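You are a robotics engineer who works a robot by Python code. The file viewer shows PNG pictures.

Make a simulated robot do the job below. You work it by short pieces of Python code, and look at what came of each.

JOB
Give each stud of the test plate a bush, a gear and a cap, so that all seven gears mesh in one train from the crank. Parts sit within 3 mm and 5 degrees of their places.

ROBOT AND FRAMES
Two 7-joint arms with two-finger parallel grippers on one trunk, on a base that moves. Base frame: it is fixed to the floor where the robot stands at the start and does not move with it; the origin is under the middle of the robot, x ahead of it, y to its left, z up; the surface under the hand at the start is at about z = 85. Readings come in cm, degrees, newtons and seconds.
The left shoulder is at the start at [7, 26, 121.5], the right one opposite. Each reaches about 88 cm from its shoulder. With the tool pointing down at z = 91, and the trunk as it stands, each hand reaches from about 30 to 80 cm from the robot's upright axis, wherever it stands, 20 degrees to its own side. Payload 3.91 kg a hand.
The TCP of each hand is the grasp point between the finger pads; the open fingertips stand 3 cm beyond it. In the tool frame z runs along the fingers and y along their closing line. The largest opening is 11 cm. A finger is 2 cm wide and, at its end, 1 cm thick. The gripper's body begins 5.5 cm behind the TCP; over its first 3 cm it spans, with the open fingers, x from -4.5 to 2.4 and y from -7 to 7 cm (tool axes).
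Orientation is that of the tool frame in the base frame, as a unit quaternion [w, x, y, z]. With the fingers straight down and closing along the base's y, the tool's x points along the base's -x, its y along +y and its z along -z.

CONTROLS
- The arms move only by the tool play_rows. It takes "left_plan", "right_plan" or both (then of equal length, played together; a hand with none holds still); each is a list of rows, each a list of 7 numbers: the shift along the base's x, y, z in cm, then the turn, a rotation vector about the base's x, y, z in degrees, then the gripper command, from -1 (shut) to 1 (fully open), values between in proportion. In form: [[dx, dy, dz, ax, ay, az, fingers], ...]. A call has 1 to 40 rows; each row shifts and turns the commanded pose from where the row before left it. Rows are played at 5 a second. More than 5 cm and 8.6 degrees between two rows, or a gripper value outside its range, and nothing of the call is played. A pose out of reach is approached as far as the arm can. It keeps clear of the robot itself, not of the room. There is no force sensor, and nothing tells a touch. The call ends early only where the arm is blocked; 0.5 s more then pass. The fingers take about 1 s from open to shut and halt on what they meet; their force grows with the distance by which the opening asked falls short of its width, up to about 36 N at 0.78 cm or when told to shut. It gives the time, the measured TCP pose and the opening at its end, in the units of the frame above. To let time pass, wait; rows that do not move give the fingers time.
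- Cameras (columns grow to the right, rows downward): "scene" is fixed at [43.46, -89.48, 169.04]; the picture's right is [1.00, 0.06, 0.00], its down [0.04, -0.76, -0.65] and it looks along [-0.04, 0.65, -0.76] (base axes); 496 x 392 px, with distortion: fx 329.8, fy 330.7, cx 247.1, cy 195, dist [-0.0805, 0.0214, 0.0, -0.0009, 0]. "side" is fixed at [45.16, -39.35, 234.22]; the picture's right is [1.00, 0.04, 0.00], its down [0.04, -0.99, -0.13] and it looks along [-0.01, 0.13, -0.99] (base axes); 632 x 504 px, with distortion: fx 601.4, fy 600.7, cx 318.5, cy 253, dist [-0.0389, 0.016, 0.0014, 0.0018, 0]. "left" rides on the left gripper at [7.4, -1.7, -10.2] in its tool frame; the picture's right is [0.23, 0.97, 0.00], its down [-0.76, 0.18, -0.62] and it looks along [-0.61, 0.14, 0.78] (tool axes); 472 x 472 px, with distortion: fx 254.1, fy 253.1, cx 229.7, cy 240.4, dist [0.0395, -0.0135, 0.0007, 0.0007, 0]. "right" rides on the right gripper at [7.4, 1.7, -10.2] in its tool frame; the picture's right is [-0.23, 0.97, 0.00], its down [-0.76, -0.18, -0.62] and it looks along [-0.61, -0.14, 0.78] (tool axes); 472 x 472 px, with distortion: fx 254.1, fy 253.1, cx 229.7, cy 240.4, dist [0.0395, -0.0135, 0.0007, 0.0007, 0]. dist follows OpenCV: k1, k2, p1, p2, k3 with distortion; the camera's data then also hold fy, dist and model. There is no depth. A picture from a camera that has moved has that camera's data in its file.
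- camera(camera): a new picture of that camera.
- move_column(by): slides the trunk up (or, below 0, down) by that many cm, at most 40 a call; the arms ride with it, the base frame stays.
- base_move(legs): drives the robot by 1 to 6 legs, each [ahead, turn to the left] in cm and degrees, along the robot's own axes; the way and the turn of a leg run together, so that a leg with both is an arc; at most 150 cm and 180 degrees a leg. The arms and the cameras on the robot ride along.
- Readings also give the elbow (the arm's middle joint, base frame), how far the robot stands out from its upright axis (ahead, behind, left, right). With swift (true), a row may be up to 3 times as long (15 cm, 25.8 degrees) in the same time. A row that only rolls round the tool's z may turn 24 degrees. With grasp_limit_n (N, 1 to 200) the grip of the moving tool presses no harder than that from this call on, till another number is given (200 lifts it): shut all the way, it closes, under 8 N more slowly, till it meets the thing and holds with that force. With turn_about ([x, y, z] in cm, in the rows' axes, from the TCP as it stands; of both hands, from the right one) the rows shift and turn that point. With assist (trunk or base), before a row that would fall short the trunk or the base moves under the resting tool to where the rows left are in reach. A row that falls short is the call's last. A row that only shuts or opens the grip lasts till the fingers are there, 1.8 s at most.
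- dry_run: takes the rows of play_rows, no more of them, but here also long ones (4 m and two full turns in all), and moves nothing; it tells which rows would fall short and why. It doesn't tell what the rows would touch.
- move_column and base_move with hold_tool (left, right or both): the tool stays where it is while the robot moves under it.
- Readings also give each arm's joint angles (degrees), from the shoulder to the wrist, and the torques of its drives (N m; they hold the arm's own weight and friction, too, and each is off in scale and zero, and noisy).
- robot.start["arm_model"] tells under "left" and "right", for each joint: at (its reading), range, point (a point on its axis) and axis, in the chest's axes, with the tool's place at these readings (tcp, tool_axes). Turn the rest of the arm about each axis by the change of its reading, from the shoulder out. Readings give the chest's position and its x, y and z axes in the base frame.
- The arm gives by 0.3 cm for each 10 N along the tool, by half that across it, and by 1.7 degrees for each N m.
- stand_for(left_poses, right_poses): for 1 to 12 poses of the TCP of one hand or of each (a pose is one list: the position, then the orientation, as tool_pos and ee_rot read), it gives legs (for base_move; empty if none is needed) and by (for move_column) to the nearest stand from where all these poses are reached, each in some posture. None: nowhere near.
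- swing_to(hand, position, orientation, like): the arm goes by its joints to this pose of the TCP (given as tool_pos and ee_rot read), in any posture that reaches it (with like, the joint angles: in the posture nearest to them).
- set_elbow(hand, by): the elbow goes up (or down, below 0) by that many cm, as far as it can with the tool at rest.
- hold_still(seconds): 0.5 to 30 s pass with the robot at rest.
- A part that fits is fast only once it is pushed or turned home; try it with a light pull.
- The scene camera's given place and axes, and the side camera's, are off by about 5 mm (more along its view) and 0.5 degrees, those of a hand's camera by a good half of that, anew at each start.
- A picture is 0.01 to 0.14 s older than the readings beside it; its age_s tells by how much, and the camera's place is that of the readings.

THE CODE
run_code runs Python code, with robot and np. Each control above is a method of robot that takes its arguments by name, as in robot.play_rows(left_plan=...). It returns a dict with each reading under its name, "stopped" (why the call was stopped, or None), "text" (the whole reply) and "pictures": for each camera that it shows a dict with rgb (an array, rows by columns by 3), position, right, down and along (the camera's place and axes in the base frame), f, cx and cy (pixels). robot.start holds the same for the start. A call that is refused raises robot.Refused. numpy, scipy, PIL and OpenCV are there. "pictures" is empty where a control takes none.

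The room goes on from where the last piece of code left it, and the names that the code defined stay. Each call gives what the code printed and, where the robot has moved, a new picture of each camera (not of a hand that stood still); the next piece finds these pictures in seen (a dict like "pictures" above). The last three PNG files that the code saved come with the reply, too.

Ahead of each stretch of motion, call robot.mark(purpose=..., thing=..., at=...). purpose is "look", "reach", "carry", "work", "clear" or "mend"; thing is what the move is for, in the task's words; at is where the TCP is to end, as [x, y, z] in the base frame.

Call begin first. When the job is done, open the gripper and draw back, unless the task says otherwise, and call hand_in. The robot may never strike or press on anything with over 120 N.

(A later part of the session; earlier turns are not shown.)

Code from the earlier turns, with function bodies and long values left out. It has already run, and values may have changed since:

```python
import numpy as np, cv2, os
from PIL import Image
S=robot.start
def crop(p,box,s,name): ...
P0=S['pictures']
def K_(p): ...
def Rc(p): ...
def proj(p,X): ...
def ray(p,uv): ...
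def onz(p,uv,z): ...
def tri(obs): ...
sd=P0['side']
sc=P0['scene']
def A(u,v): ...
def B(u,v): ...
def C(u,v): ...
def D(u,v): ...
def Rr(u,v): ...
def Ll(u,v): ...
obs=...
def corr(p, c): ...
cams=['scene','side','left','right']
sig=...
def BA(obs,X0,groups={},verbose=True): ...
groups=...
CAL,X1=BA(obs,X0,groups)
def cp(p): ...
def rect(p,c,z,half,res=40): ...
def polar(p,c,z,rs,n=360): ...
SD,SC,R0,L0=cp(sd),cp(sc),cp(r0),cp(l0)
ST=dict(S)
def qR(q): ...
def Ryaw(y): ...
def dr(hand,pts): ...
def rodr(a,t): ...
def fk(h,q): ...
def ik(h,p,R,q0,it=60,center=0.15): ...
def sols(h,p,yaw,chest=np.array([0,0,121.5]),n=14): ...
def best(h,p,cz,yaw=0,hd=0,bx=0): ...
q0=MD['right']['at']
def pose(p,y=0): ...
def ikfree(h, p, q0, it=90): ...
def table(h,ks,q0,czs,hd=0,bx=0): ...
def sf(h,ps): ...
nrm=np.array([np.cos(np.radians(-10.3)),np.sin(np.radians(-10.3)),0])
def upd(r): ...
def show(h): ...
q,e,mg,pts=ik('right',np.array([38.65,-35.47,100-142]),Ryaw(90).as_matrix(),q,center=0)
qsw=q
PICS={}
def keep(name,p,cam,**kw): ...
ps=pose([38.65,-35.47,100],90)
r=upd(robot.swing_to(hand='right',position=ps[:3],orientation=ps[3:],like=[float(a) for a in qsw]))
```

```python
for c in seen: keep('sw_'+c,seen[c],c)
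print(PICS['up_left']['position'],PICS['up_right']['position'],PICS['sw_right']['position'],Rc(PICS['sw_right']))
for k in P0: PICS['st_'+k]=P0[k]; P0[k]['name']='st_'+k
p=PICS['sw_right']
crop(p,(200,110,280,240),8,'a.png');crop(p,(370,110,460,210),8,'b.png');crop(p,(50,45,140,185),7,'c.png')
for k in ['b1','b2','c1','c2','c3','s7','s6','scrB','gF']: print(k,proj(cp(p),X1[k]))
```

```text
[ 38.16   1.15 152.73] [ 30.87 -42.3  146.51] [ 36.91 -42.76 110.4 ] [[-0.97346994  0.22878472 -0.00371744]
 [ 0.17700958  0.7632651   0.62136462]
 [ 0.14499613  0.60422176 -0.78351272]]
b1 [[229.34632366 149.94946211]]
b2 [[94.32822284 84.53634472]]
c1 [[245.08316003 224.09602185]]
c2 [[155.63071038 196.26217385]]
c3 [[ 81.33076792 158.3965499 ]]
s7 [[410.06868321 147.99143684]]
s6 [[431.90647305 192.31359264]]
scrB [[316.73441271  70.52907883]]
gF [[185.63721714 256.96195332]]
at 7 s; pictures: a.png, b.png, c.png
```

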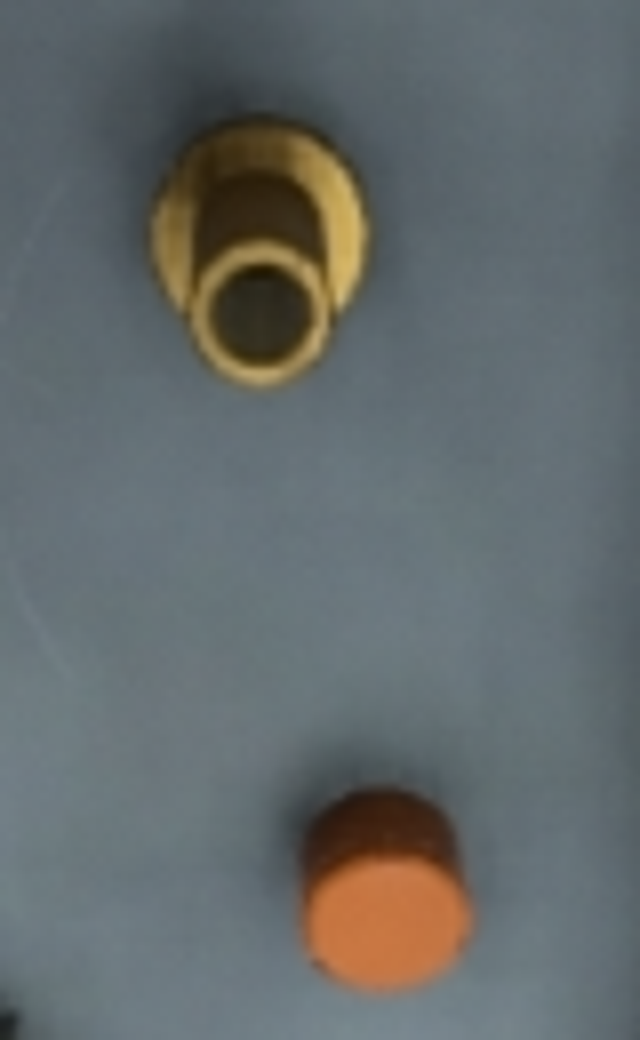

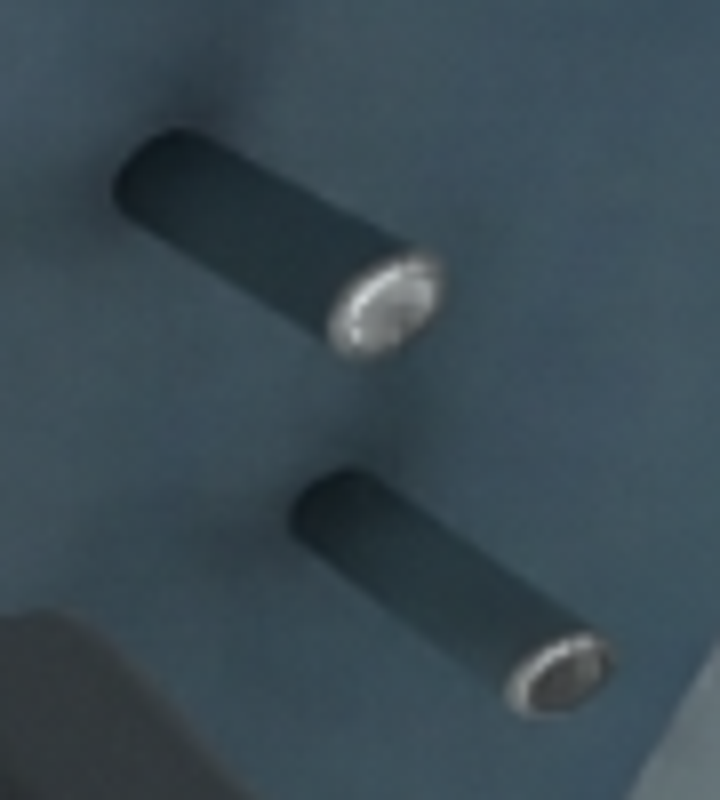

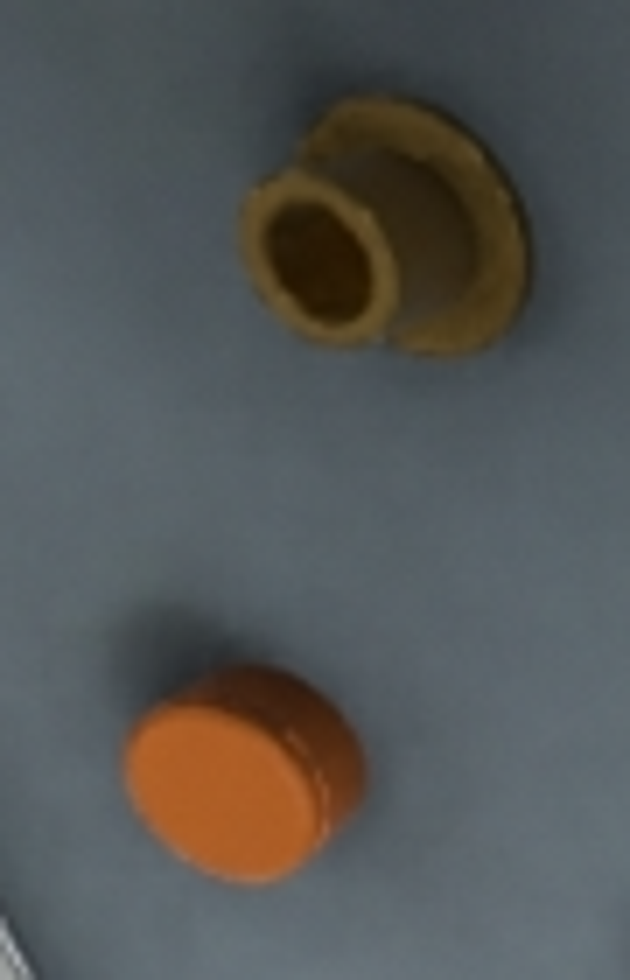

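```python
from scipy.ndimage import map_coordinates
from scipy.sparse import lil_matrix
# dims (cm); shapes: edges=(rkey,zkey,kind) ; solids=(rkey,z0,z1)
DIM=dict(zt=85.0,zp=86.0,zero=0.,
  bR=.76,bH=2.9,bI=.57,fR=1.3,fH=.35, cR=1.25,cRt=1.2,cH=1.4,cH2=1.3, sR=.5,sH=4.4,sH2=4.28, wR=.58,wH=.2, hR=1.15,hI=.8,hH=2.35,gH=1.0)
SH={'bush':dict(e=[('bR','bH','top'),('bI','bH','top'),('fR','fH','top'),('bR','fH','near'),('bR',('fH','bH'),'side')],s=[('bR','fH','bH'),('fR','zero','fH')]),
    'cap':dict(e=[('cRt','cH','top'),('cR','zero','near'),('cR',('zero','cH2'),'side')],s=[('cRt','zero','cH')]),
    'stud':dict(e=[('sR','sH2','top'),('sR','zero','near'),('sR',('zero','sH2'),'side')],s=[('sR','zero','sH2')]),
    'screw':dict(e=[('wR','wH','top')],s=[]),
    'hub':dict(e=[('hR','hH','top'),('hI','hH','top')],s=[('hR','gH','hH')])}
def blocked(Xp,Cam,c,r,z0,z1):
    # segment from points to camera passes through vertical cylinder?
    d=Cam-Xp; t0=np.clip((z0-Xp[:,2])/d[:,2],0,1); t1=np.clip((z1-Xp[:,2])/d[:,2],0,1)
    a=Xp[:,:2]-c[:2]; t=np.clip(-(a*d[:,:2]).sum(1)/((d[:,:2]**2).sum(1)+1e-9),t0,t1)
    return (t1>t0+1e-6)&(np.linalg.norm(a+t[:,None]*d[:,:2],axis=1)<r)
def boxblock(Xt,Ct,lo,hi):
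    d=Ct-Xt; d=np.where(np.abs(d)<1e-9,1e-9,d)
    ta=(lo-Xt)/d; tb=(hi-Xt)/d
    return np.maximum(np.minimum(ta,tb).max(1),0)<np.minimum(np.maximum(ta,tb).min(1),1)
def handblock(p,q,Xp):
    if p['cam'] not in('left','right'): return np.zeros(len(Xp),bool)
    Rt,tp=toolof(p,q); Xt=(Xp-tp)@Rt; Ct=(q['position']-tp)@Rt; w=p['w']/2
    b=boxblock(Xt,Ct,np.array([-5,-9,-10.]),np.array([2.55,9,-5.3]))
    for s in(-1,1):
        for (ya,yb,zz) in((w-.06,w+1.25,3.1),(w-.06,w+1.9,.8)):
            y=sorted([s*ya,s*yb]); b|=boxblock(Xt,Ct,np.array([-1.12,y[0],-6]),np.array([1.12,y[1],zz]))
    return b
MOUNT={}
for h,sg in(('left',-1),('right',1)):
    p=P0[h]; Rt=qR(S[h+'_ee_rot']).as_matrix()
    al=np.array([-7.4,-1.7*sg,0]); al/=np.linalg.norm(al); ca=0.782; sa=np.sqrt(1-ca*ca)
    along=al*sa+np.array([0,0,ca]); right=np.array([al[1],-al[0],0]); down=np.cross(along,right)
    MOUNT[h]=(np.array([7.4,1.7*sg,-10.2]),np.array([right,down,along])); print(h,np.round(MOUNT[h][1],4),np.round(Rc(p)@Rt,4))
def toolof(p,q):
    # tool pose (R, position) that goes with corrected camera q
    h=p['cam']; m=corr(dict(position=MOUNT[h][0],right=MOUNT[h][1][0],down=MOUNT[h][1][1],along=MOUNT[h][1][2]),CAL[h])
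    Rt=Rc(q).T@Rc(m); return Rt,q['position']-Rt@m['position']
def samples(q,shape,X,dim,step=1.3):
    sh=SH[shape]; Cam=q['position']; out=[]
    dv=Cam-X; ph=np.arctan2(dv[1],dv[0]); dh=np.hypot(dv[0],dv[1]); sc_=q['f']/np.linalg.norm(dv)
    for rk,zk,kind in sh['e']:
        r=dim[rk]; al=np.arccos(min(r/max(dh,1e-6),1))
        if kind=='side':
            if dh<r*1.3: continue
            L=np.linalg.norm(np.diff(proj(q,[X+[0,0,dim[zk[0]]],X+[0,0,dim[zk[1]]]]),axis=0)); n=int(L/step)-2
            if n<2: continue
            f=np.linspace(2/L,1-2/L,n)
            for s in(-1,1): out+= [(rk,zk[0],zk[1],ff,ph+s*al) for ff in f]
        else:
            n=max(int(2*np.pi*r*sc_/step),12); th=np.arange(n)*2*np.pi/n
            if kind=='near': th=th[np.cos(th-ph)>np.cos(al)+.1]
            if kind=='far': th=th[np.cos(th-ph)<np.cos(al)-.1]
            out+=[(rk,zk,zk,0,t) for t in th]
    return out
def pts3(sm,X,dim,dr=0):
    r=np.array([dim[s[0]] for s in sm])+dr; f=np.array([s[3] for s in sm]); th=np.array([s[4] for s in sm])
    z=np.array([dim[s[1]] for s in sm])*(1-f)+np.array([dim[s[2]] for s in sm])*f
    return X+np.c_[r*np.cos(th),r*np.sin(th),z]
def measure(p,q,shape,X,dim,win=2.0,occ=[],thr=6):
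    sm=samples(q,shape,X,dim)
    if not sm: return None
    Pp=pts3(sm,X,dim); 
    if ((Pp-q['position'])@Rc(q)[2]).min()<3: return None
    uv=proj(q,Pp); th=np.array([s[4] for s in sm]); side=np.array([s[1]!=s[2] for s in sm])
    tg=np.where(side[:,None],[0,0,1.],np.c_[-np.sin(th),np.cos(th),0*th]); t=proj(q,Pp+.01*tg)-uv; t/=np.linalg.norm(t,axis=1,keepdims=True); n=np.c_[-t[:,1],t[:,0]]
    H,W=p['rgb'].shape[:2]; ok=(uv[:,0]>4)&(uv[:,0]<W-5)&(uv[:,1]>4)&(uv[:,1]<H-5)
    cc=(Pp-q['position'])@Rc(q).T; ok&=np.hypot(cc[:,0],cc[:,1])/cc[:,2]<1.4
    for rk,a,b in SH[shape]['s']:
        own=np.array([s[0]==rk for s in sm])
        ok&=own|~blocked(Pp+[0,0,.02],q['position'],X,dim[rk]+.08,X[2]+dim[a],X[2]+dim[b])
    for c,r,z0,z1 in occ: ok&=~blocked(Pp,q['position'],np.array(c),r,z0,z1)
    ok&=~handblock(p,q,Pp)
    if ok.sum()<6: return None
    if 'spl' not in p:
        from scipy.ndimage import spline_filter
        p['spl']=[spline_filter(p['rgb'][...,c].astype(float)) for c in range(3)]
    ss=np.arange(-win-.6,win+.61,.1); prof=0
    for dt in(-.6,0,.6):
        pp=uv[:,None,:]+ss[None,:,None]*n[:,None,:]+dt*t[:,None,:]
        prof=prof+np.stack([map_coordinates(c,[pp[...,1],pp[...,0]],order=3,prefilter=False,mode='nearest') for c in p['spl']],-1)/3
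    g=np.linalg.norm(prof[:,10:]-prof[:,:-10],axis=2); s2=ss[5:-5]
    j=(g*np.exp(-.5*(s2/(1.2*win))**2)).argmax(1)
    for _ in range(12):
        i=np.arange(len(j)); jl=np.maximum(j-1,0); jr=np.minimum(j+1,len(s2)-1)
        j=np.where(g[i,jr]>g[i,j],jr,np.where(g[i,jl]>g[i,j],jl,j))
    gm=g[np.arange(len(j)),j]; ok&=(j>0)&(j<len(s2)-1)&(gm>thr)
    if ok.sum()<6: return None
    return dict(sm=[s for s,o in zip(sm,ok) if o],uv=(uv+s2[j][:,None]*n)[ok],n=n[ok],w=np.clip(gm[ok]/30,.3,1))
def overlay(p,q,items,box,s,name,dim=None):
    dim=dim or DIM
    im=np.array(Image.fromarray(p['rgb']).crop(box).resize(((box[2]-box[0])*s,(box[3]-box[1])*s),Image.BICUBIC))
    for shape,X in items:
        sm=samples(q,shape,np.array(X),dim,step=1.5)
        if not sm: continue
        for u in proj(q,pts3(sm,np.array(X),dim)):
            if np.abs(u).max()<2000: cv2.circle(im,(int(round((u[0]-box[0]+.5)*s-.5)),int(round((u[1]-box[1]+.5)*s-.5))),1,(0,255,0),-1)
    if name: Image.fromarray(im).save(name)
    return im
# seed with point adjustment including the new picture
p=PICS['sw_right']
def U(box,s,u,v): return (box[0]+(u+.5)/s-.5,box[1]+(v+.5)/s-.5)
for k,uv in {'b1':U((200,110),8,262,314),'c1':U((200,110),8,386,922),'s7':U((370,110),8,388,306),'s6':U((370,110),8,562,677),'b2':U((50,45),7,318,262),'c3':U((50,45),7,222,796),'scrB':(323.5,68)}.items(): obs[k].append((p,uv))
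CAL,X1b=BA(obs,X1,groups); X1.update(X1b)
```

```text
left [[ 0.2239  0.9746  0.    ]
 [-0.7621  0.1751 -0.6233]
 [-0.6075  0.1396  0.782 ]] [[ 2.304e-01  9.731e-01  2.000e-04]
 [-7.620e-01  1.806e-01 -6.218e-01]
 [-6.051e-01  1.432e-01  7.832e-01]]
right [[-0.2239  0.9746  0.    ]
 [-0.7621 -0.1751 -0.6233]
 [-0.6075 -0.1396  0.782 ]] [[-0.2257  0.9742  0.0018]
 [-0.7613 -0.1752 -0.6243]
 [-0.6079 -0.1422  0.7812]]
scene [ 0.1   0.18  0.91 -0.41 -0.54  0.46]
side [-0.05  0.26  1.43  0.03 -0.13 -0.21]
left [-0.54  0.05 -0.14 -0.12 -0.35 -0.12]
right [-0.23  0.03 -0.43 -0.01  0.29  0.12]
s2 [ 27.43 -12.31  91.41] [(0.0, 0.1), (-0.0, -0.1)]
s3 [ 28.34 -17.78  91.41] [(-0.0, 0.1), (0.0, -0.2)]
s4 [ 24.3  -21.08  91.41] [(0.1, 0.1), (-0.1, -0.1)]
s5 [ 25.97 -24.78  91.41] [(-0.0, -0.0), (0.1, 0.1)]
s6 [ 22.37 -28.94  91.42] [(-0.1, -0.2), (-0.0, -0.3), (-0.1, -0.2)]
s7 [ 24.93 -33.48  91.41] [(0.0, 0.1), (0.1, 0.2), (0.0, 0.1)]
scrA [ 16.61 -36.98  87.4 ] [(-0.1, 0.2), (0.1, -0.3)]
scrB [ 30.62 -39.6   87.41] [(-0.1, -0.4), (0.3, -0.2), (-0.3, -0.0)]
scrC [37.71 -1.4  87.4 ] [(-0.1, -0.0), (0.0, -0.2)]
c1 [ 38.79 -26.68  87.31] [(0.1, 0.2), (-0.1, 0.1), (0.4, -0.1), (-0.1, -0.2)]
c2 [ 47.23 -32.3   87.31] [(-0.0, 0.1), (0.1, -0.1), (0.0, -0.0)]
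c3 [ 52.42 -37.57  87.31] [(0.2, -0.2), (0.2, -0.1), (-0.1, 0.1), (0.2, -0.1)]
c4 [ 56.52 -49.22  87.31] [(-0.1, 0.0), (0.0, -0.1), (-0.0, 0.0)]
c5 [ 57.94 -56.28  87.3 ] [(-0.0, -0.2), (-0.1, -0.1), (-0.2, 0.2)]
c6 [ 42.35 -62.33  87.3 ] [(-0.1, -0.4), (0.1, -0.0), (-0.2, 0.2)]
c7 [72.   13.54 87.31] [(0.1, -0.1), (-0.1, 0.1), (-0.0, -0.1)]
b1 [ 38.51 -35.76  88.76] [(0.1, 0.3), (0.0, 0.4), (0.0, 0.0), (0.1, 0.2)]
b2 [ 47.21 -42.7   88.76] [(-0.0, 0.0), (-0.0, 0.3), (-0.2, 0.1), (0.1, 0.1)]
b3 [ 46.99 -56.99  88.76] [(0.0, 0.1), (0.0, -0.1), (0.0, -0.1)]
b4 [ 32.25 -60.47  88.76] [(0.1, -0.0), (-0.3, 0.1), (0.1, 0.0)]
b5 [ 54.46 -24.1   88.75] [(-0.3, 0.0), (-0.2, 0.1), (-0.0, 0.3)]
b6 [58.44  3.72 88.75] [(0.0, -0.1), (-0.2, -0.2), (-0.2, 0.1)]
b7 [61.6  15.31 88.75] [(-0.1, -0.1), (-0.1, 0.1), (-0.1, 0.1)]
gA [52.35 15.87 88.18] [(0.2, 0.1), (-0.1, -0.1), (0.0, -0.1)]
gB [41.24  9.49 88.18] [(0.1, -0.1), (-0.0, -0.1), (-0.1, -0.0)]
gC [49.07  1.91 88.19] [(0.0, 0.0), (0.1, 0.2), (0.1, -0.0)]
gD [64.61 -2.77 88.18] [(-0.2, 0.3), (-0.1, -0.2), (0.1, 0.2)]
gE [ 54.51 -14.11  88.18] [(-0.1, 0.1), (0.1, 0.1), (-0.1, 0.2), (0.2, -0.1)]
gF [ 46.66 -24.18  88.19] [(-0.0, -0.0), (0.1, 0.7), (0.2, -0.5), (0.1, 0.5)]
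at 7 s; pictures: none, as the robot has not moved
```

```python
def mountcam(h,c):
    p=dict(P0[h]); p['position']=MOUNT[h][0]; p['right'],p['down'],p['along']=MOUNT[h][1]; return corr(p,c)
for h,sg in(('left',-1),('right',1)):
    al=np.array([-.6062,-.1425*sg,0]); ca=np.sqrt(1-al@al); along=al+[0,0,ca]; a=al/np.linalg.norm(al); right=np.array([a[1],-a[0],0])
    MOUNT[h]=(np.array([7.4,1.73*sg,-10.22]),np.array([right,np.cross(along,right),along]))
def fingerov(p,h,c,box,s,gam=0.6):
    q=mountcam(h,c); w=p['w']/2 if 'w' in p else 5.51
    im=Image.fromarray((255*(p['rgb']/255.)**gam).astype(np.uint8)).crop(box); im=np.array(im.resize((im.width*s,im.height*s),Image.BICUBIC))
    for sg in(-1,1):
        for x in(-1,1):
            for u in proj(q,[[x,sg*w,z] for z in np.arange(-4,3.01,.5)]+[[x,sg*(w+1),3]]):
                cv2.circle(im,(int((u[0]-box[0]+.5)*s),int((u[1]-box[1]+.5)*s)),2,(255,0,0),-1)
    return im
pr=PICS['up_right'];pl=PICS['up_left']
Image.fromarray(np.hstack([fingerov(pr,'right',np.zeros(6),(50,190,170,320),6),fingerov(pr,'right',np.zeros(6),(315,150,435,280),6)])).save('a.png')
Image.fromarray(np.hstack([fingerov(pl,'left',np.zeros(6),(30,145,150,275),6),fingerov(pl,'left',np.zeros(6),(300,190,420,320),6)])).save('b.png')
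```

```text
at 7 s; pictures: a.png, b.png
```

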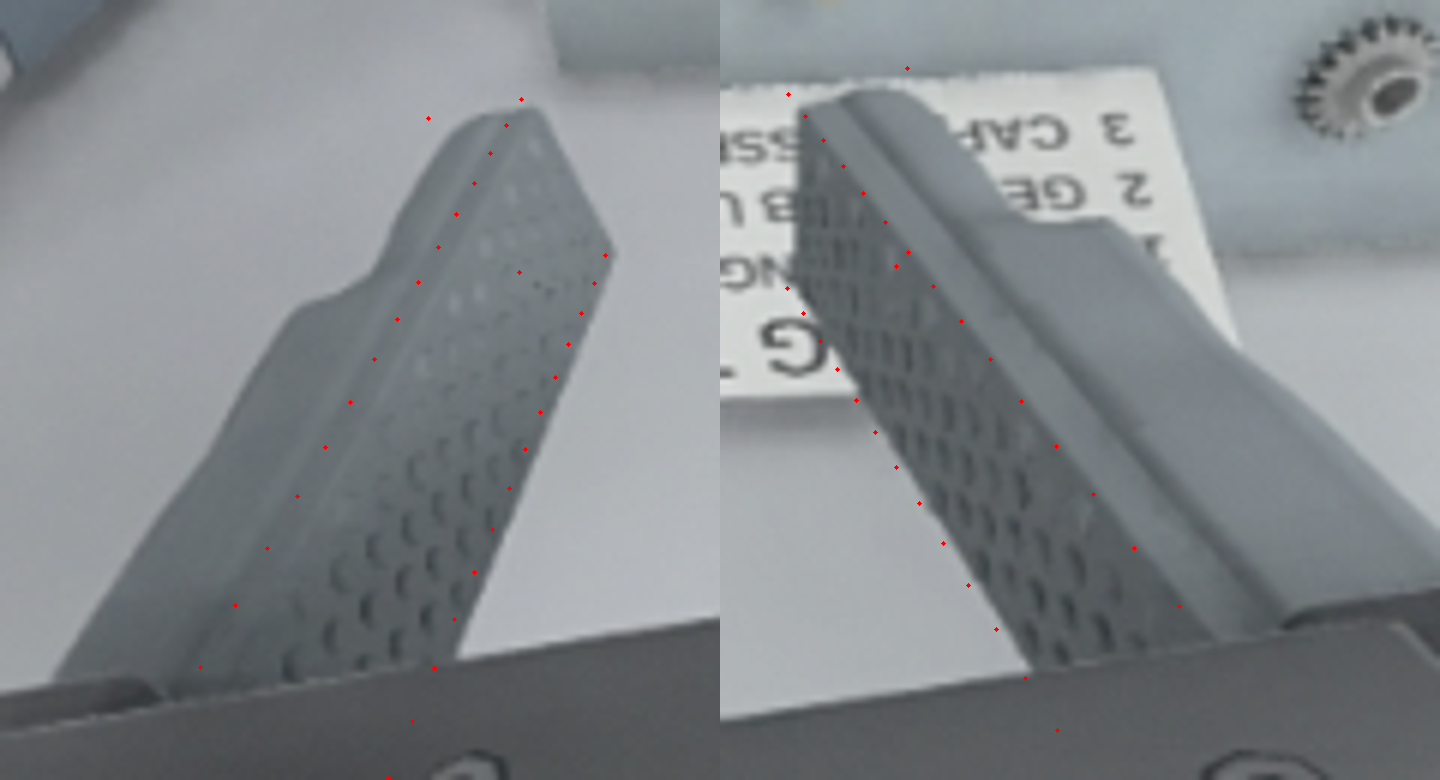

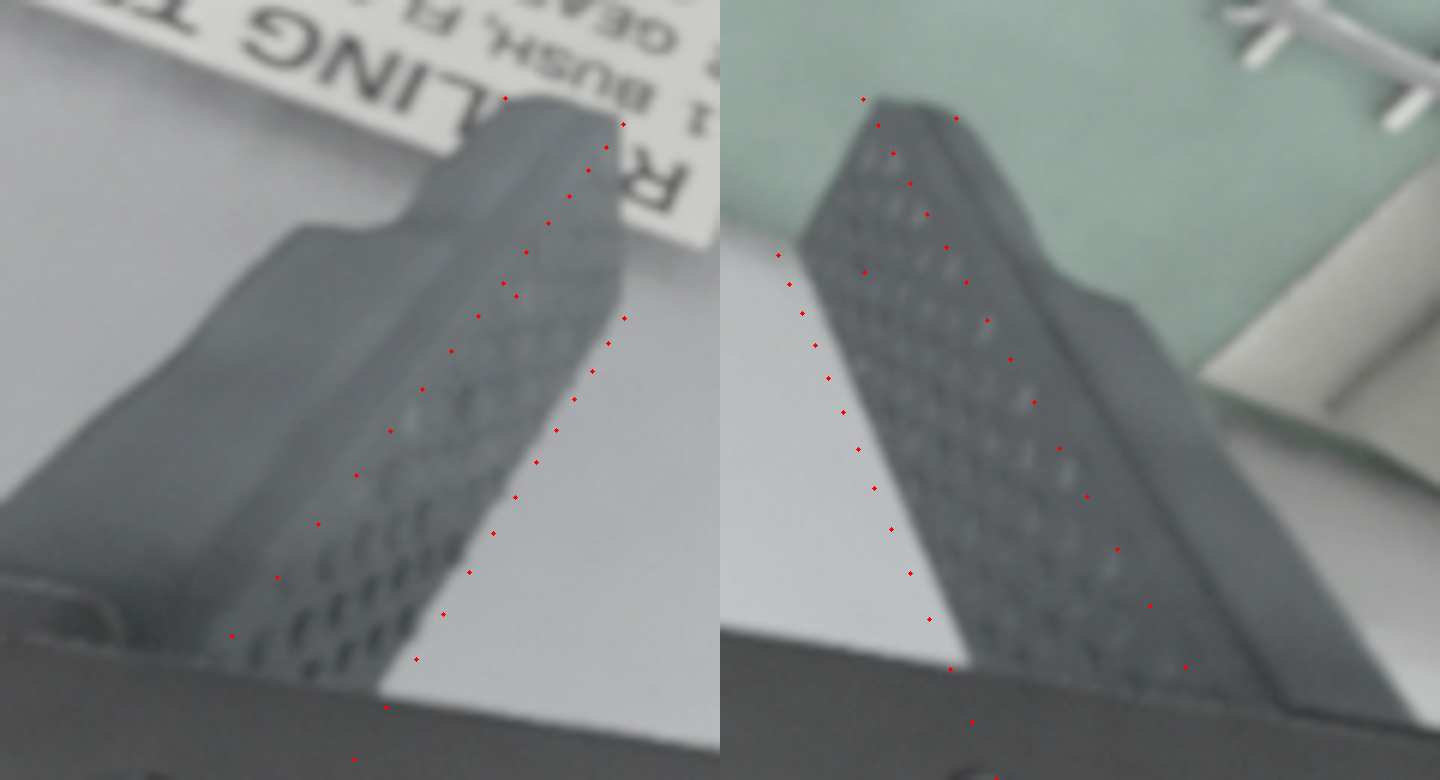

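```python
import scipy.sparse as sp, scipy.sparse.linalg as spl
def gn(V,blocks,free=None,iters=6,cov=False):
    # V: dict name->array ; blocks: (fn, [names], robust)
    names=[n for n in V if (free is None or free(n)) and any(n in b[1] for b in blocks)]
    off={};N=0
    for n in names: off[n]=N;N+=len(V[n])
    for it in range(iters):
        Hh=np.eye(N)*1e-6; g=np.zeros(N); cost=0
        for fn,ns,rob in blocks:
            a=[V[n] for n in ns]; r=fn(*a); cols=[];idx=[]
            for i,n in enumerate(ns):
                if n not in off: continue
                for j in range(len(a[i])):
                    b=list(a); b[i]=a[i].copy(); b[i][j]+=1e-4
                    cols.append((fn(*b)-r)/1e-4); idx.append(off[n]+j)
            if not cols: continue
            J=np.array(cols).T; w=1/(1+(r/rob)**2) if rob else np.ones(len(r))
            Hh[np.ix_(idx,idx)]+=J.T@(J*w[:,None]); g[idx]+=J.T@(w*r); cost+=(w*r*r).sum()
        d=-np.linalg.solve(Hh,g)
        for n in names: V[n]=V[n]+d[off[n]:off[n]+len(V[n])]
        if np.abs(d).max()<2e-3: break
    if cov:
        Cv=np.sqrt(np.diag(np.linalg.inv(Hh))); return {n:Cv[off[n]:off[n]+len(V[n])] for n in names}
def corr(p,c):
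    R=np.array([p['right'],p['down'],p['along']]); q=dict(p)
    if not p.get('orth'): R=Rc(p); q['orth']=True
    q['position']=p['position']+R.T@c[:3]
    q['right'],q['down'],q['along']=cv2.Rodrigues(np.radians(np.array(c[3:6],float)))[0].T@R
    return q
_Rc=Rc
def Rc(p):
    M=np.array([p['right'],p['down'],p['along']],float)
    if p.get('orth'): return M
    u,s,vt=np.linalg.svd(M); return u@vt
V={'m_'+c:np.array(CAL[c]) for c in cams}
V['pad']=np.array([.92]); V['bs']=np.array([2.4,1.75,3.5,-6.2])
def F(box,u,v,half): return U(box,6,u-720*half,v)
FO={'right':dict(w=5.505,c=[((1,-1),F((50,190),537,107,0)),((-1,-1),F((50,190),616,253,0)),((1,1),F((315,150),798,110,1)),((-1,1),F((315,150),795,283,1))],l=[((-1,-1),F((50,190),456,658,0)),((-1,1),F((315,150),1033,668,1))]),
    'left':dict(w=5.515,c=[((1,-1),F((30,145),620,117,0)),((-1,-1),F((30,145),624,297,0)),((1,1),F((300,190),877,98,1)),((-1,1),F((300,190),797,243,1))],l=[((-1,-1),F((30,145),378,692,0)),((-1,1),F((300,190),972,665,1))])}
tl=[]
for p,uvs in((pr,[(57,333),(126,323),(315,296),(407,283)]),(pl,[(49,283),(147,296),(347,327),(420,338)])):
    tl.append(np.hstack([np.array(Image.fromarray((255*(p['rgb']/255.)**.6).astype(np.uint8)).crop((u-15,v-15,u+15,v+15)).resize((300,300),Image.BICUBIC)) for u,v in uvs]))
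Image.fromarray(np.vstack(tl)).save('a.png')
def fingerblocks():
    B=[]
    for h in FO:
        def f(c,pad,h=h):
            q=mountcam(h,c); o=FO[h]; r=[]
            for (sx,sy),uv in o['c']: r+=list((proj(q,[sx*pad[0],sy*o['w'],3])[0]-uv)/.5)
            for (sx,sy),uv in o['l']:
                L=proj(q,[[sx*pad[0],sy*o['w'],z] for z in(-1.5,-2.5)]); t=L[1]-L[0]; t/=np.linalg.norm(t); d=np.array(uv)-L[0]; r.append((d[0]*t[1]-d[1]*t[0])/.4)
            return np.array(r)
        B.append((f,['m_'+h,'pad'],0))
    return B
def priors(): return [((lambda c,n=n:c/sig[n]),['m_'+n],0) for n in cams]
Vt={k:v*0 if k[0]=='m' else v.copy() for k,v in V.items()}
B_=fingerblocks(); sdv=gn(Vt,B_+priors(),cov=True)
for k in('m_left','m_right','pad'): print(k,np.round(Vt[k],2),np.round(sdv[k],2))
for b in B_: print(np.round(b[0](*[Vt[n] for n in b[1]]),1))
```

```text
m_left [-0.03  0.01  0.22 -0.19 -0.14 -0.17] [0.05 0.05 0.03 0.19 0.19 0.1 ]
m_right [-0.16 -0.06 -0.11 -0.13  0.12  0.05] [0.05 0.05 0.03 0.2  0.19 0.11]
pad [0.93] [0.01]
[ 0.9  0.8  0.1 -0.2 -0.3 -0.7  0.2  0.6  0.7 -0.1]
[ 0.7 -0.2 -0.4  0.7 -0.3 -0.3 -0.8  0.5  0.2 -0.7]
at 7 s; pictures: a.png
```

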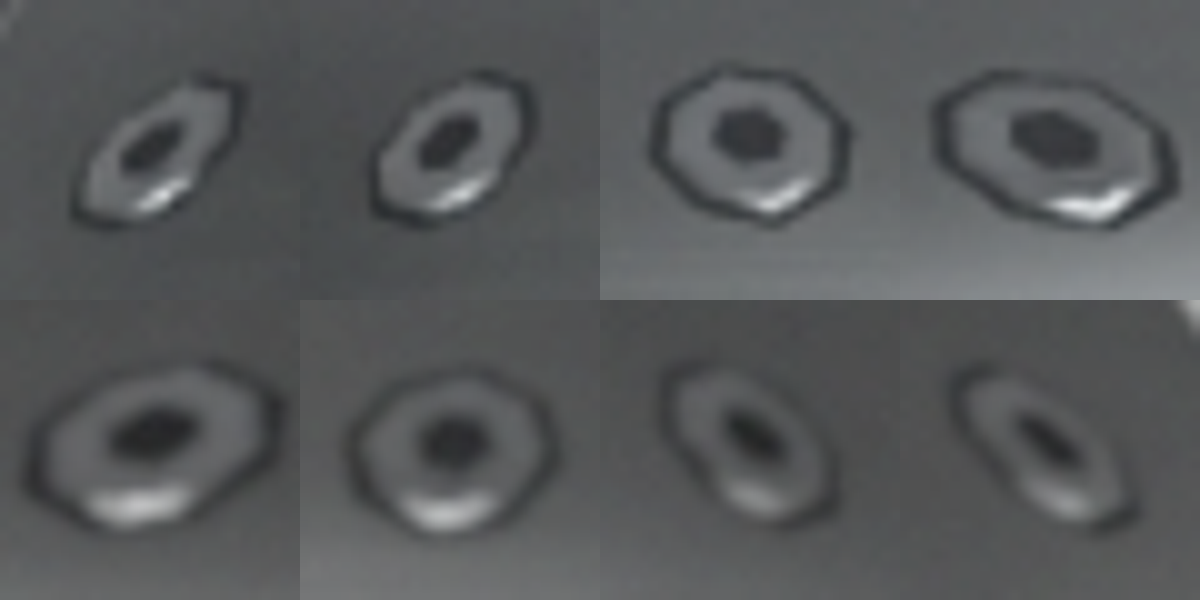

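```python
BS={'right':[U((57-15,333-15),10,152,148),U((126-15,323-15),10,449-300,141),U((315-15,296-15),10,748-600,135),U((407-15,283-15),10,1056-900,139)],
    'left':[U((49-15,283-15),10,153,436-300),U((147-15,296-15),10,454-300,443-300),U((347-15,327-15),10,755-600,439-300),U((420-15,338-15),10,1044-900,444-300)]}
def screwblocks():
    def mk(h):
        def f(c,bs): return ((proj(mountcam(h,c),[[bs[0],y,bs[3]] for y in(-bs[2],-bs[1],bs[1],bs[2])])-BS[h])/.25).ravel()
        return (f,['m_'+h,'bs'],0)
    return [mk('left'),mk('right')]
V.update({k:v for k,v in Vt.items()})
def camof(p,m,d=None):
    q=corr(p,m)
    return q if d is None else corr(q,d)
PS=np.array([.08,.08,.08,.1,.1,.1])
def hand(p): return p['cam'] in('left','right')
def pointblocks():
    B=[]
    for k,o in obs.items():
        V.setdefault('P'+k,X1[k].copy())
        for p,uv in o:
            if hand(p):
                V.setdefault('d_'+p['name'],np.zeros(6))
                B.append(((lambda m,d,X,p=p,uv=uv:(proj(camof(p,m,d),X)[0]-uv)/.3),['m_'+p['cam'],'d_'+p['name'],'P'+k],2))
            else: B.append(((lambda m,X,p=p,uv=uv:(proj(camof(p,m),X)[0]-uv)/.3),['m_'+p['cam'],'P'+k],2))
    for g,ks in groups.items():
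        ks=[k for k in ks if k in obs]; V.setdefault('Z'+g,np.array([X1[ks[0]][2]]))
        for k in ks: B.append(((lambda X,z:(X[2:]-z)/.02),['P'+k,'Z'+g],0))
    return B
def posepriors(): return [((lambda d:d/PS),[n],0) for n in V if n.startswith('d_')]
B_=pointblocks(); sdv=gn(V,B_+fingerblocks()+screwblocks()+priors()+posepriors(),cov=True,iters=10)
for k in V:
    if k[0] in 'mdZpb': print(k,np.round(V[k],2),np.round(sdv[k],2))
for b in screwblocks()+fingerblocks(): print(np.round(b[0](*[V[n] for n in b[1]]),1))
print(np.sqrt(np.mean([np.mean(b[0](*[V[n] for n in b[1]])**2) for b in B_])))
for k in obs: X1[k]=V['P'+k]
for c in cams: CAL[c]=V['m_'+c]
print({k:np.round(X1[k],2).tolist() for k in obs})
```

```text
m_scene [ 0.15  0.28  0.49 -0.46 -0.47  0.35] [0.23 0.21 0.23 0.11 0.13 0.11]
m_side [-0.01  0.06  0.61  0.03 -0.06 -0.26] [0.35 0.34 0.29 0.13 0.14 0.08]
m_left [ 0.01 -0.    0.23 -0.23 -0.28 -0.24] [0.02 0.03 0.02 0.12 0.09 0.05]
m_right [-0.16 -0.02 -0.14 -0.02  0.15 -0.03] [0.02 0.03 0.02 0.11 0.08 0.05]
pad [0.92] [0.01]
bs [ 2.32  2.49  4.54 -6.28] [0.04 0.02 0.03 0.03]
d_sw_right [-0.08 -0.1   0.12  0.05 -0.03 -0.04] [0.06 0.07 0.06 0.09 0.09 0.08]
d_st_right [ 0.06  0.01 -0.14  0.03  0.1   0.08] [0.06 0.07 0.06 0.09 0.08 0.07]
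d_st_left [-0.04  0.02 -0.06 -0.01 -0.08  0.  ] [0.07 0.07 0.07 0.09 0.09 0.08]
Zs [90.76] [0.12]
Zc [86.7] [0.12]
Zb [88.15] [0.12]
Zg [87.56] [0.12]
Zscr [86.7] [0.15]
[ 0.4 -0.1 -0.   0.7 -1.1 -0.3  1.  -0.2]
[ 0.2  0.  -0.4  0.5  0.7 -0.1 -0.3 -0.4]
[ 1.3  0.5  0.4 -0.5 -0.6 -0.3 -0.2  0.9  0.9  0.3]
[ 0.7 -0.3 -0.3  0.5  0.1 -0.1 -0.4  0.7  0.8 -0.2]
0.4330321858144336
{'s2': [27.44, -11.94, 90.75], 's3': [28.37, -17.46, 90.75], 's4': [24.29, -20.8, 90.75], 's5': [25.98, -24.53, 90.76], 's6': [22.36, -28.74, 90.76], 's7': [24.94, -33.32, 90.75], 'scrA': [16.54, -36.86, 86.69], 'scrB': [30.68, -39.49, 86.7], 'scrC': [37.86, -0.92, 86.7], 'c1': [38.93, -26.45, 86.7], 'c2': [47.47, -32.11, 86.69], 'c3': [52.71, -37.42, 86.7], 'c4': [56.87, -49.21, 86.7], 'c5': [58.32, -56.35, 86.69], 'c6': [42.56, -62.48, 86.69], 'c7': [72.46, 14.2, 86.7], 'b1': [38.65, -35.61, 88.15], 'b2': [47.45, -42.61, 88.15], 'b3': [47.24, -57.07, 88.15], 'b4': [32.34, -60.62, 88.15], 'b5': [54.79, -23.81, 88.15], 'b6': [58.76, 4.27, 88.15], 'b7': [61.94, 15.98, 88.15], 'gA': [52.6, 16.52, 87.56], 'gB': [41.4, 10.06, 87.56], 'gC': [49.31, 2.44, 87.56], 'gD': [65.01, -2.27, 87.56], 'gE': [54.82, -13.72, 87.56], 'gF': [46.89, -23.9, 87.56]}
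at 7 s; pictures: none, as the robot has not moved
```

```python
DIM.update(zt=85.25,zp=86.45,sH=4.3,sH2=4.2)
OBJ={}
for k in X1:
    if k[0]=='b': OBJ[k]=('bush','zt')
    elif k[0]=='c' and k!='crank': OBJ[k]=('cap','zt')
    elif k.startswith('scr'): OBJ[k]=('screw','zp')
    elif k[0]=='s': OBJ[k]=('stud','zp')
    elif k[0]=='g': OBJ[k]=('hub','zt')
X1['s1']=onz(cp(sd),D(446,337),90.75)[0]; X1['gG']=onz(cp(sc),C(318,729),86.3)[0]; X1['scrD']=onz(cp(sd),D(278,101),86.7)[0]; OBJ['scrD']=('screw','zp'); X1['crank']=onz(cp(sd),D(427,227),87.6)[0]
for k in OBJ: V['X'+k]=X1[k][:2].copy()
for k,v in DIM.items(): V['D'+k]=np.array([v])
def dimnow(): return {k:float(V['D'+k][0]) for k in DIM}
def XYZ(k): return np.r_[V['X'+k],V['D'+OBJ[k][1]][0]]
def Q(p): return camof(p,V['m_'+p['cam']],V.get('d_'+p['name']))
def edgeblock(p,k,m,sg=.6):
    shape,lev=OBJ[k]; keys=sorted({s[i] for s in m['sm'] for i in range(3)}|{lev}); keys=[a for a in keys if a!='zero']
    ix={a:i for i,a in enumerate(keys+['zero'])}
    ir,i0,i1=[np.array([ix[s[i]] for s in m['sm']]) for i in range(3)]
    f=np.array([s[3] for s in m['sm']]); th=np.array([s[4] for s in m['sm']]); co,si=np.cos(th),np.sin(th); il=ix[lev]
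    V.setdefault('d_'+p['name'],np.zeros(6)); p0={a:p[a] for a in('position','right','down','along','f','fy','cx','cy','dist')}; p0=corr(p0,np.zeros(6))
    def fn(mm,d,X,*ds):
        v=np.r_[np.concatenate(ds),0]; r=v[ir]
        Pp=np.c_[X[0]+r*co,X[1]+r*si,v[il]+v[i0]*(1-f)+v[i1]*f]
        return ((proj(camof(p0,mm,d),Pp)-m['uv'])*m['n']).sum(1)*m['w']/sg
    return (fn,['m_'+p['cam'],'d_'+p['name'],'X'+k]+['D'+a for a in keys],0.8)
EB={}
def observe(p,ks,win=2.0,occ=[],minn=14):
    q=Q(p); dim=dimnow(); got=[]
    for k in ks:
        m=measure(p,q,OBJ[k][0],XYZ(k),dim,win=win,occ=occ)
        EB.pop((p['name'],k),None)
        if m and len(m['uv'])>=minn: EB[(p['name'],k)]=edgeblock(p,k,m); got.append(k)
    return got
def tieblocks():
    B=[]
    for k in obs:
        if k in OBJ: B.append(((lambda P,X:(P[:2]-X)/.05),['P'+k,'X'+k],2))
    for g,(a,b) in {'b':('zt','bH'),'c':('zt','cH'),'g':('zt','hH'),'scr':('zp','wH')}.items(): B.append(((lambda z,x,y:(z-x-y)/.05),['Z'+g,'D'+a,'D'+b],0))
    return B
def dimpri(): return [((lambda x,v=v:(x-v)/.3),['D'+k],0) for k,v in DIM.items() if k!='zero']
for win in(2.0,1.5):
    print(observe(PICS['sw_right'],['b1','b2','c1','c2','c3','s7','s6','scrB','gF'],win))
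    print(observe(PICS['st_right'],['b1','b2','b3','b4','c1','c2','c3','c4','c5','c6','scrB','gF','gE'],min(win,1.5)))
    sdv=gn(V,pointblocks()+fingerblocks()+screwblocks()+priors()+posepriors()+list(EB.values())+tieblocks()+dimpri(),cov=True,iters=5)
    for c in cams: CAL[c]=V['m_'+c]
print({k:(round(v,3),round(float(sdv['D'+k][0]),3)) for k,v in dimnow().items() if k!='zero'})
for k in V:
    if k[0] in 'md': print(k,np.round(V[k],2))
print({k:np.round(V['X'+k],2).tolist() for k in('b1','s6','s7')})
p=PICS['sw_right']; it=[(OBJ[k][0],XYZ(k)) for k in ['b1','b2','c1','c2','c3','s7','s6','scrB','gF']]
overlay(p,Q(p),it,(200,50,460,240),5,'a.png',dimnow());overlay(p,Q(p),it,(50,45,220,280),5,'b.png',dimnow())
```

```text
['b1', 'b2', 'c1', 'c2', 'c3', 's7', 's6', 'scrB', 'gF']
Traceback (most recent call last):
  File "code20", line 44, in <module>
    print(observe(PICS['st_right'],['b1','b2','b3','b4','c1','c2','c3','c4','c5','c6','scrB','gF','gE'],min(win,1.5)))
          ~~~~~~~^^^^^^^^^^^^^^^^^^^^^^^^^^^^^^^^^^^^^^^^^^^^^^^^^^^^^^^^^^^^^^^^^^^^^^^^^^^^^^^^^^^^^^^^^^^^^^^^^^^^
  File "code20", line 31, in observe
    m=measure(p,q,OBJ[k][0],XYZ(k),dim,win=win,occ=occ)
  File "code16", line 73, in measure
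    ok&=~handblock(p,q,Pp)
         ~~~~~~~~~^^^^^^^^
  File "code16", line 23, in handblock
    Rt,tp=toolof(p,q); Xt=(Xp-tp)@Rt; Ct=(q['position']-tp)@Rt; w=p['w']/2
                                                                  ~^^^^^
KeyError: 'w'
at 7 s; pictures: none, as the robot has not moved
```

```python
for h in('left','right'): P0[h].update(w=11.0,tp=np.array(S[h+'_tool_pos']),tq=S[h+'_ee_rot'])
for win in(2.0,1.5):
    print(observe(PICS['sw_right'],['b1','b2','c1','c2','c3','s7','s6','scrB','gF'],win))
    print(observe(PICS['st_right'],['b1','b2','b3','b4','c1','c2','c3','c4','c5','c6','scrB','gF','gE'],min(win,1.5)))
    sdv=gn(V,pointblocks()+fingerblocks()+screwblocks()+priors()+posepriors()+list(EB.values())+tieblocks()+dimpri(),cov=True,iters=5)
    for c in cams: CAL[c]=V['m_'+c]
print({k:(round(v,3),round(float(sdv['D'+k][0]),3)) for k,v in dimnow().items() if k!='zero'})
for k in V:
    if k[0] in 'md': print(k,np.round(V[k],2))
print({k:np.round(V['X'+k],2).tolist() for k in('b1','s6','s7')})
p=PICS['sw_right']; it=[(OBJ[k][0],XYZ(k)) for k in ['b1','b2','c1','c2','c3','s7','s6','scrB','gF']]
overlay(p,Q(p),it,(200,50,460,240),5,'a.png',dimnow());overlay(p,Q(p),it,(50,45,220,280),5,'b.png',dimnow())
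```

```text
['b1', 'b2', 'c1', 'c2', 'c3', 's7', 's6', 'scrB', 'gF']
['b1', 'b2', 'b3', 'b4', 'c1', 'c2', 'c3', 'c4', 'c5', 'c6', 'scrB', 'gF', 'gE']
['b1', 'b2', 'c1', 'c2', 'c3', 's7', 's6', 'scrB', 'gF']
['b1', 'b2', 'b3', 'b4', 'c1', 'c2', 'c3', 'c4', 'c5', 'c6', 'scrB', 'gF', 'gE']
{'zt': (85.065, 0.11), 'zp': (86.512, 0.125), 'bR': (0.768, 0.006), 'bH': (3.054, 0.068), 'bI': (0.545, 0.006), 'fR': (1.272, 0.008), 'fH': (0.418, 0.074), 'cR': (1.167, 0.015), 'cRt': (1.148, 0.006), 'cH': (1.748, 0.038), 'cH2': (1.297, 0.3), 'sR': (0.487, 0.005), 'sH': (4.3, 0.3), 'sH2': (4.258, 0.04), 'wR': (0.538, 0.008), 'wH': (0.213, 0.111), 'hR': (1.039, 0.023), 'hI': (0.842, 0.012), 'hH': (2.41, 0.069), 'gH': (1.0, 0.3)}
m_scene [ 0.22  0.21  0.47 -0.49 -0.52  0.39]
m_side [-0.01  0.07  0.6   0.04 -0.07 -0.26]
m_left [ 0.01 -0.    0.23 -0.23 -0.28 -0.24]
m_right [-0.17 -0.02 -0.14 -0.02  0.17 -0.02]
d_sw_right [-0.09 -0.08  0.06  0.   -0.    0.01]
d_st_right [ 0.07 -0.02 -0.1   0.08  0.09  0.06]
d_st_left [-0.03  0.01 -0.06 -0.01 -0.06  0.02]
{'b1': [38.67, -35.59], 's6': [22.33, -28.72], 's7': [24.94, -33.31]}
at 7 s; pictures: a.png, b.png
```

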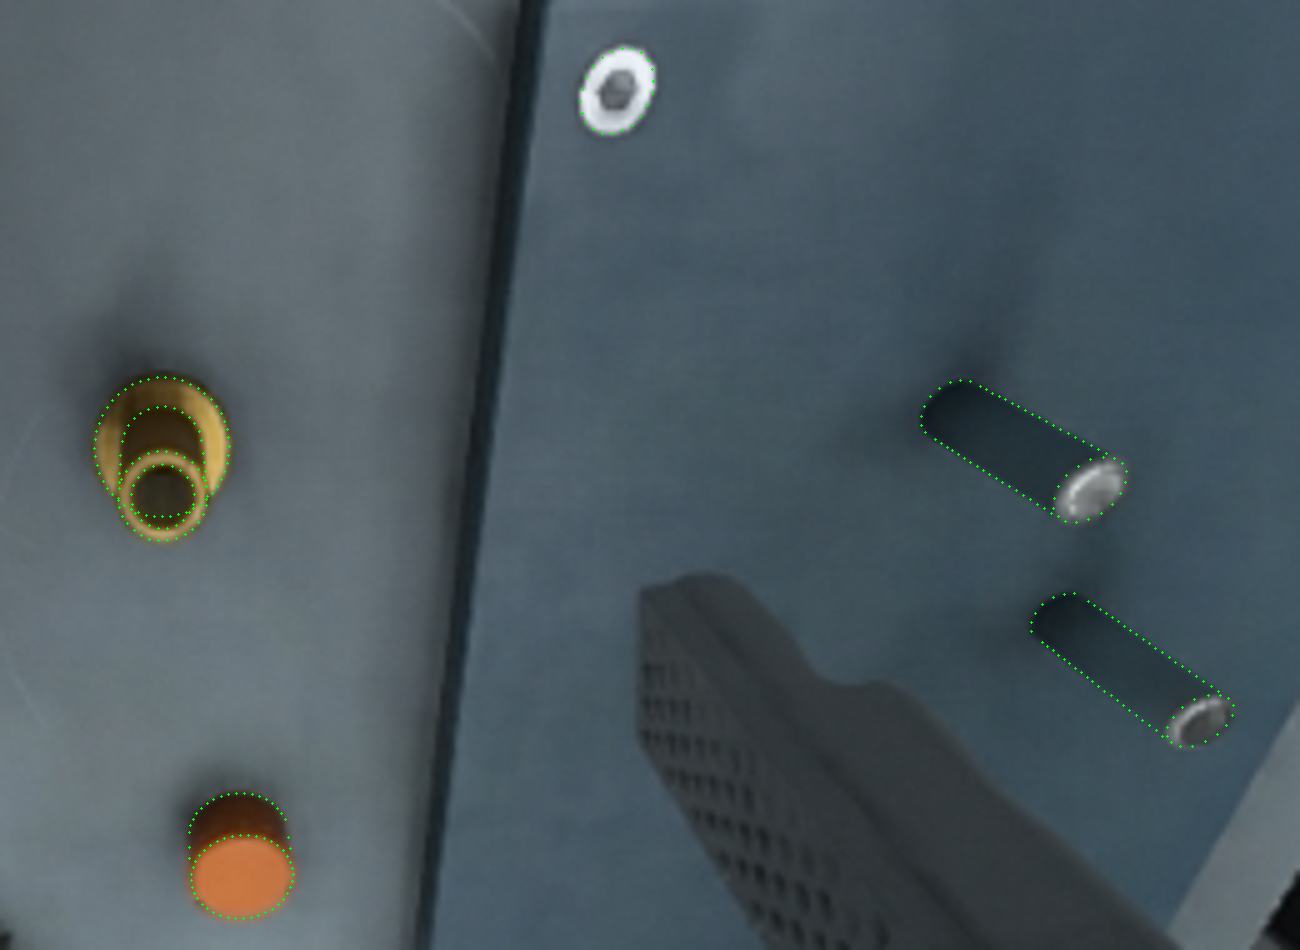

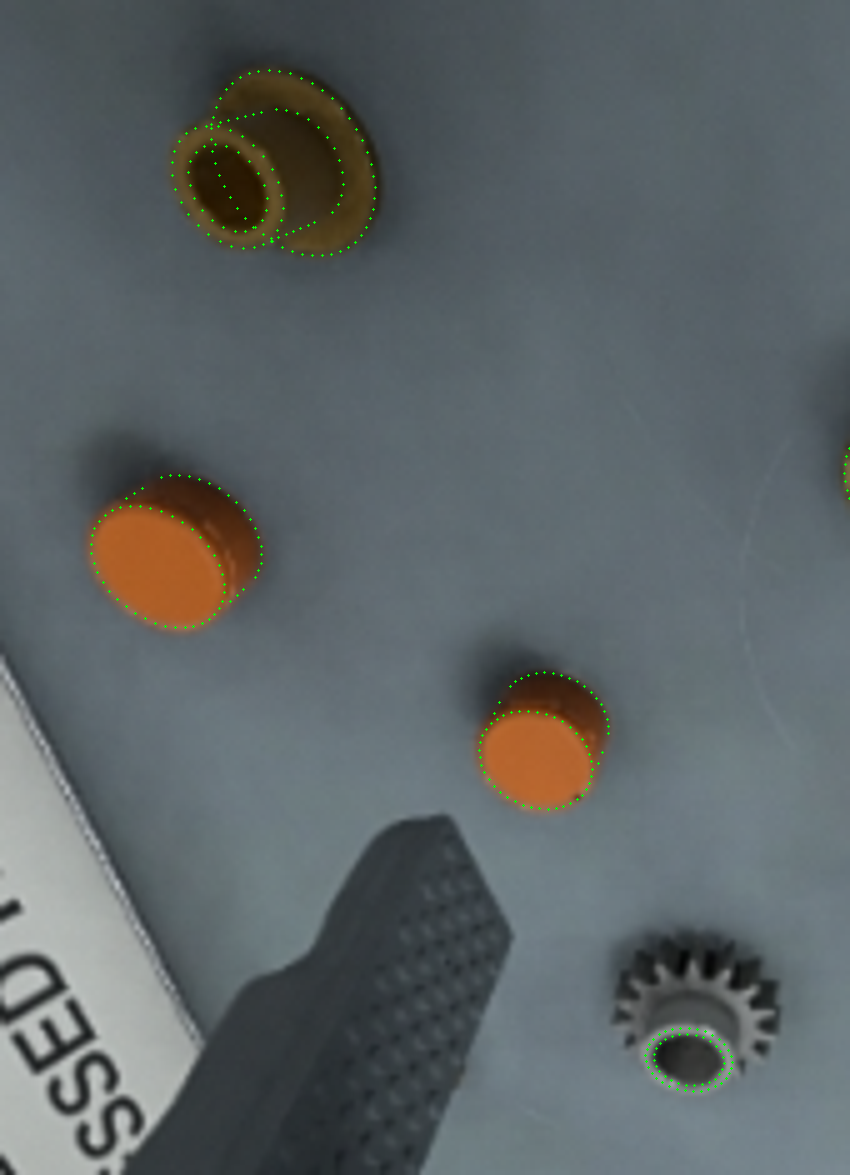

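```python
CMD={'right':dict(p=np.array([38.65,-35.47,100.]),y=90.,w=11.),'left':dict(p=np.array([45.66,2.92,142.5]),y=0.,w=11.)}
def gcmd(w): return float(np.clip(w/5.5-1,-1,1))
def plan(h,wps,vmax=3.5,acc=1.3,vend=None,rad=3.0,ymax=8.0):
    # wps: list of (pos,yaw,width); rounded polyline with eased speed; returns absolute states per row
    c=CMD[h]; Pn=[np.r_[c['p'],c['y'],c['w']]]
    for p,y,w in wps: Pn.append(np.r_[p,Pn[-1][3] if y is None else y,Pn[-1][4] if w is None else w])
    Pn=np.array(Pn); dense=[Pn[0]]
    for i in range(1,len(Pn)):
        if i<len(Pn)-1:
            la=np.linalg.norm((Pn[i]-Pn[i-1])[:3]); lb=np.linalg.norm((Pn[i+1]-Pn[i])[:3]); rr=rad[i-1] if isinstance(rad,list) else rad
            a=Pn[i]+(Pn[i-1]-Pn[i])*min(rr/max(la,1e-6),.5); b=Pn[i]+(Pn[i+1]-Pn[i])*min(rr/max(lb,1e-6),.5)
            dense+=list(np.linspace(dense[-1],a,60)[1:])+[(1-t)**2*a+2*t*(1-t)*Pn[i]+t*t*b for t in np.linspace(0,1,40)[1:]]
        else: dense+=list(np.linspace(dense[-1],Pn[i],60)[1:])
    dn=np.array(dense); df=np.diff(dn,axis=0)
    ds=np.maximum(np.linalg.norm(df[:,:3],axis=1),np.abs(df[:,3])*vmax/ymax)+1e-7; s=np.r_[0,np.cumsum(ds)]; L=s[-1]
    ve=vend or acc*.6
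    v=np.minimum(vmax,np.minimum(np.sqrt((acc*.6)**2+2*acc*s),np.sqrt(ve**2+2*acc*.7*(L-s))))
    T=np.r_[0,np.cumsum(ds/v[1:])]; n=max(int(np.ceil(T[-1])),1)
    return np.array([np.interp(np.linspace(0,T[-1],n+1)[1:],T,dn[:,j]) for j in range(5)]).T
def torows(h,states):
    c=CMD[h]; prev=np.r_[c['p'],c['y']]; rows=[]
    for s in states:
        d=s[:4]-prev; prev=s[:4]; rows.append([float(d[0]),float(d[1]),float(d[2]),0.,0.,float(d[3]),gcmd(s[4])])
    return rows
def play(h,states,check=True,**kw):
    rows=torows(h,states)
    if check:
        t=robot.dry_run(**{h+'_plan':rows})['text']
        if 'every row is in reach' not in t: raise RuntimeError(t)
    r=upd(robot.play_rows(**{h+'_plan':rows},**kw)); s=states[-1]
    CMD[h]=dict(p=s[:3].copy(),y=float(s[3]),w=float(s[4]))
    show(h); print('   cmd',np.round(s,2),'err',np.round(np.array(ST[h+'_tool_pos'])-s[:3],2),'rows',len(rows))
    if r['stopped']: raise RuntimeError('stopped: '+str(r['stopped']))
    return r
def go(h,wps,grasp=None,**kw):
    return play(h,plan(h,wps,**kw),**({'grasp_limit_n':grasp} if grasp else {}))
def grip(h,w,limit=None):
    c=CMD[h]; return play(h,np.array([np.r_[c['p'],c['y'],w]]),check=False,**({'grasp_limit_n':limit} if limit else {}))
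def snap(h,name):
    r=robot.camera(camera=h); upd(r); return keep(name,r['pictures'][h],h,cmd=dict(CMD[h]) if h in CMD else None)
def mark(purpose,thing,at): robot.mark(purpose=purpose,thing=thing,at=[round(float(a),2) for a in at])
xy=V['Xb1']
mark('reach','bush',[*xy,88.9])
go('right',[([*xy,93.0],90,3.6)])
p=snap('right','b1_pre')
```

```text
right t 8.2 pos [38.84, -35.74, 92.96] yaw 90.00 tilt [ 0.08 -0.24] w 3.64 q [74.0, 50.7, -118.0, 108.5, -53.8, -21.8, 53.4] chest [-0.11, -0.1, 141.76] stop None
   cmd [ 38.67 -35.59  93.    90.     3.6 ] err [ 0.17 -0.15 -0.04] rows 4
at 8 s; pictures: scene, right, side
```

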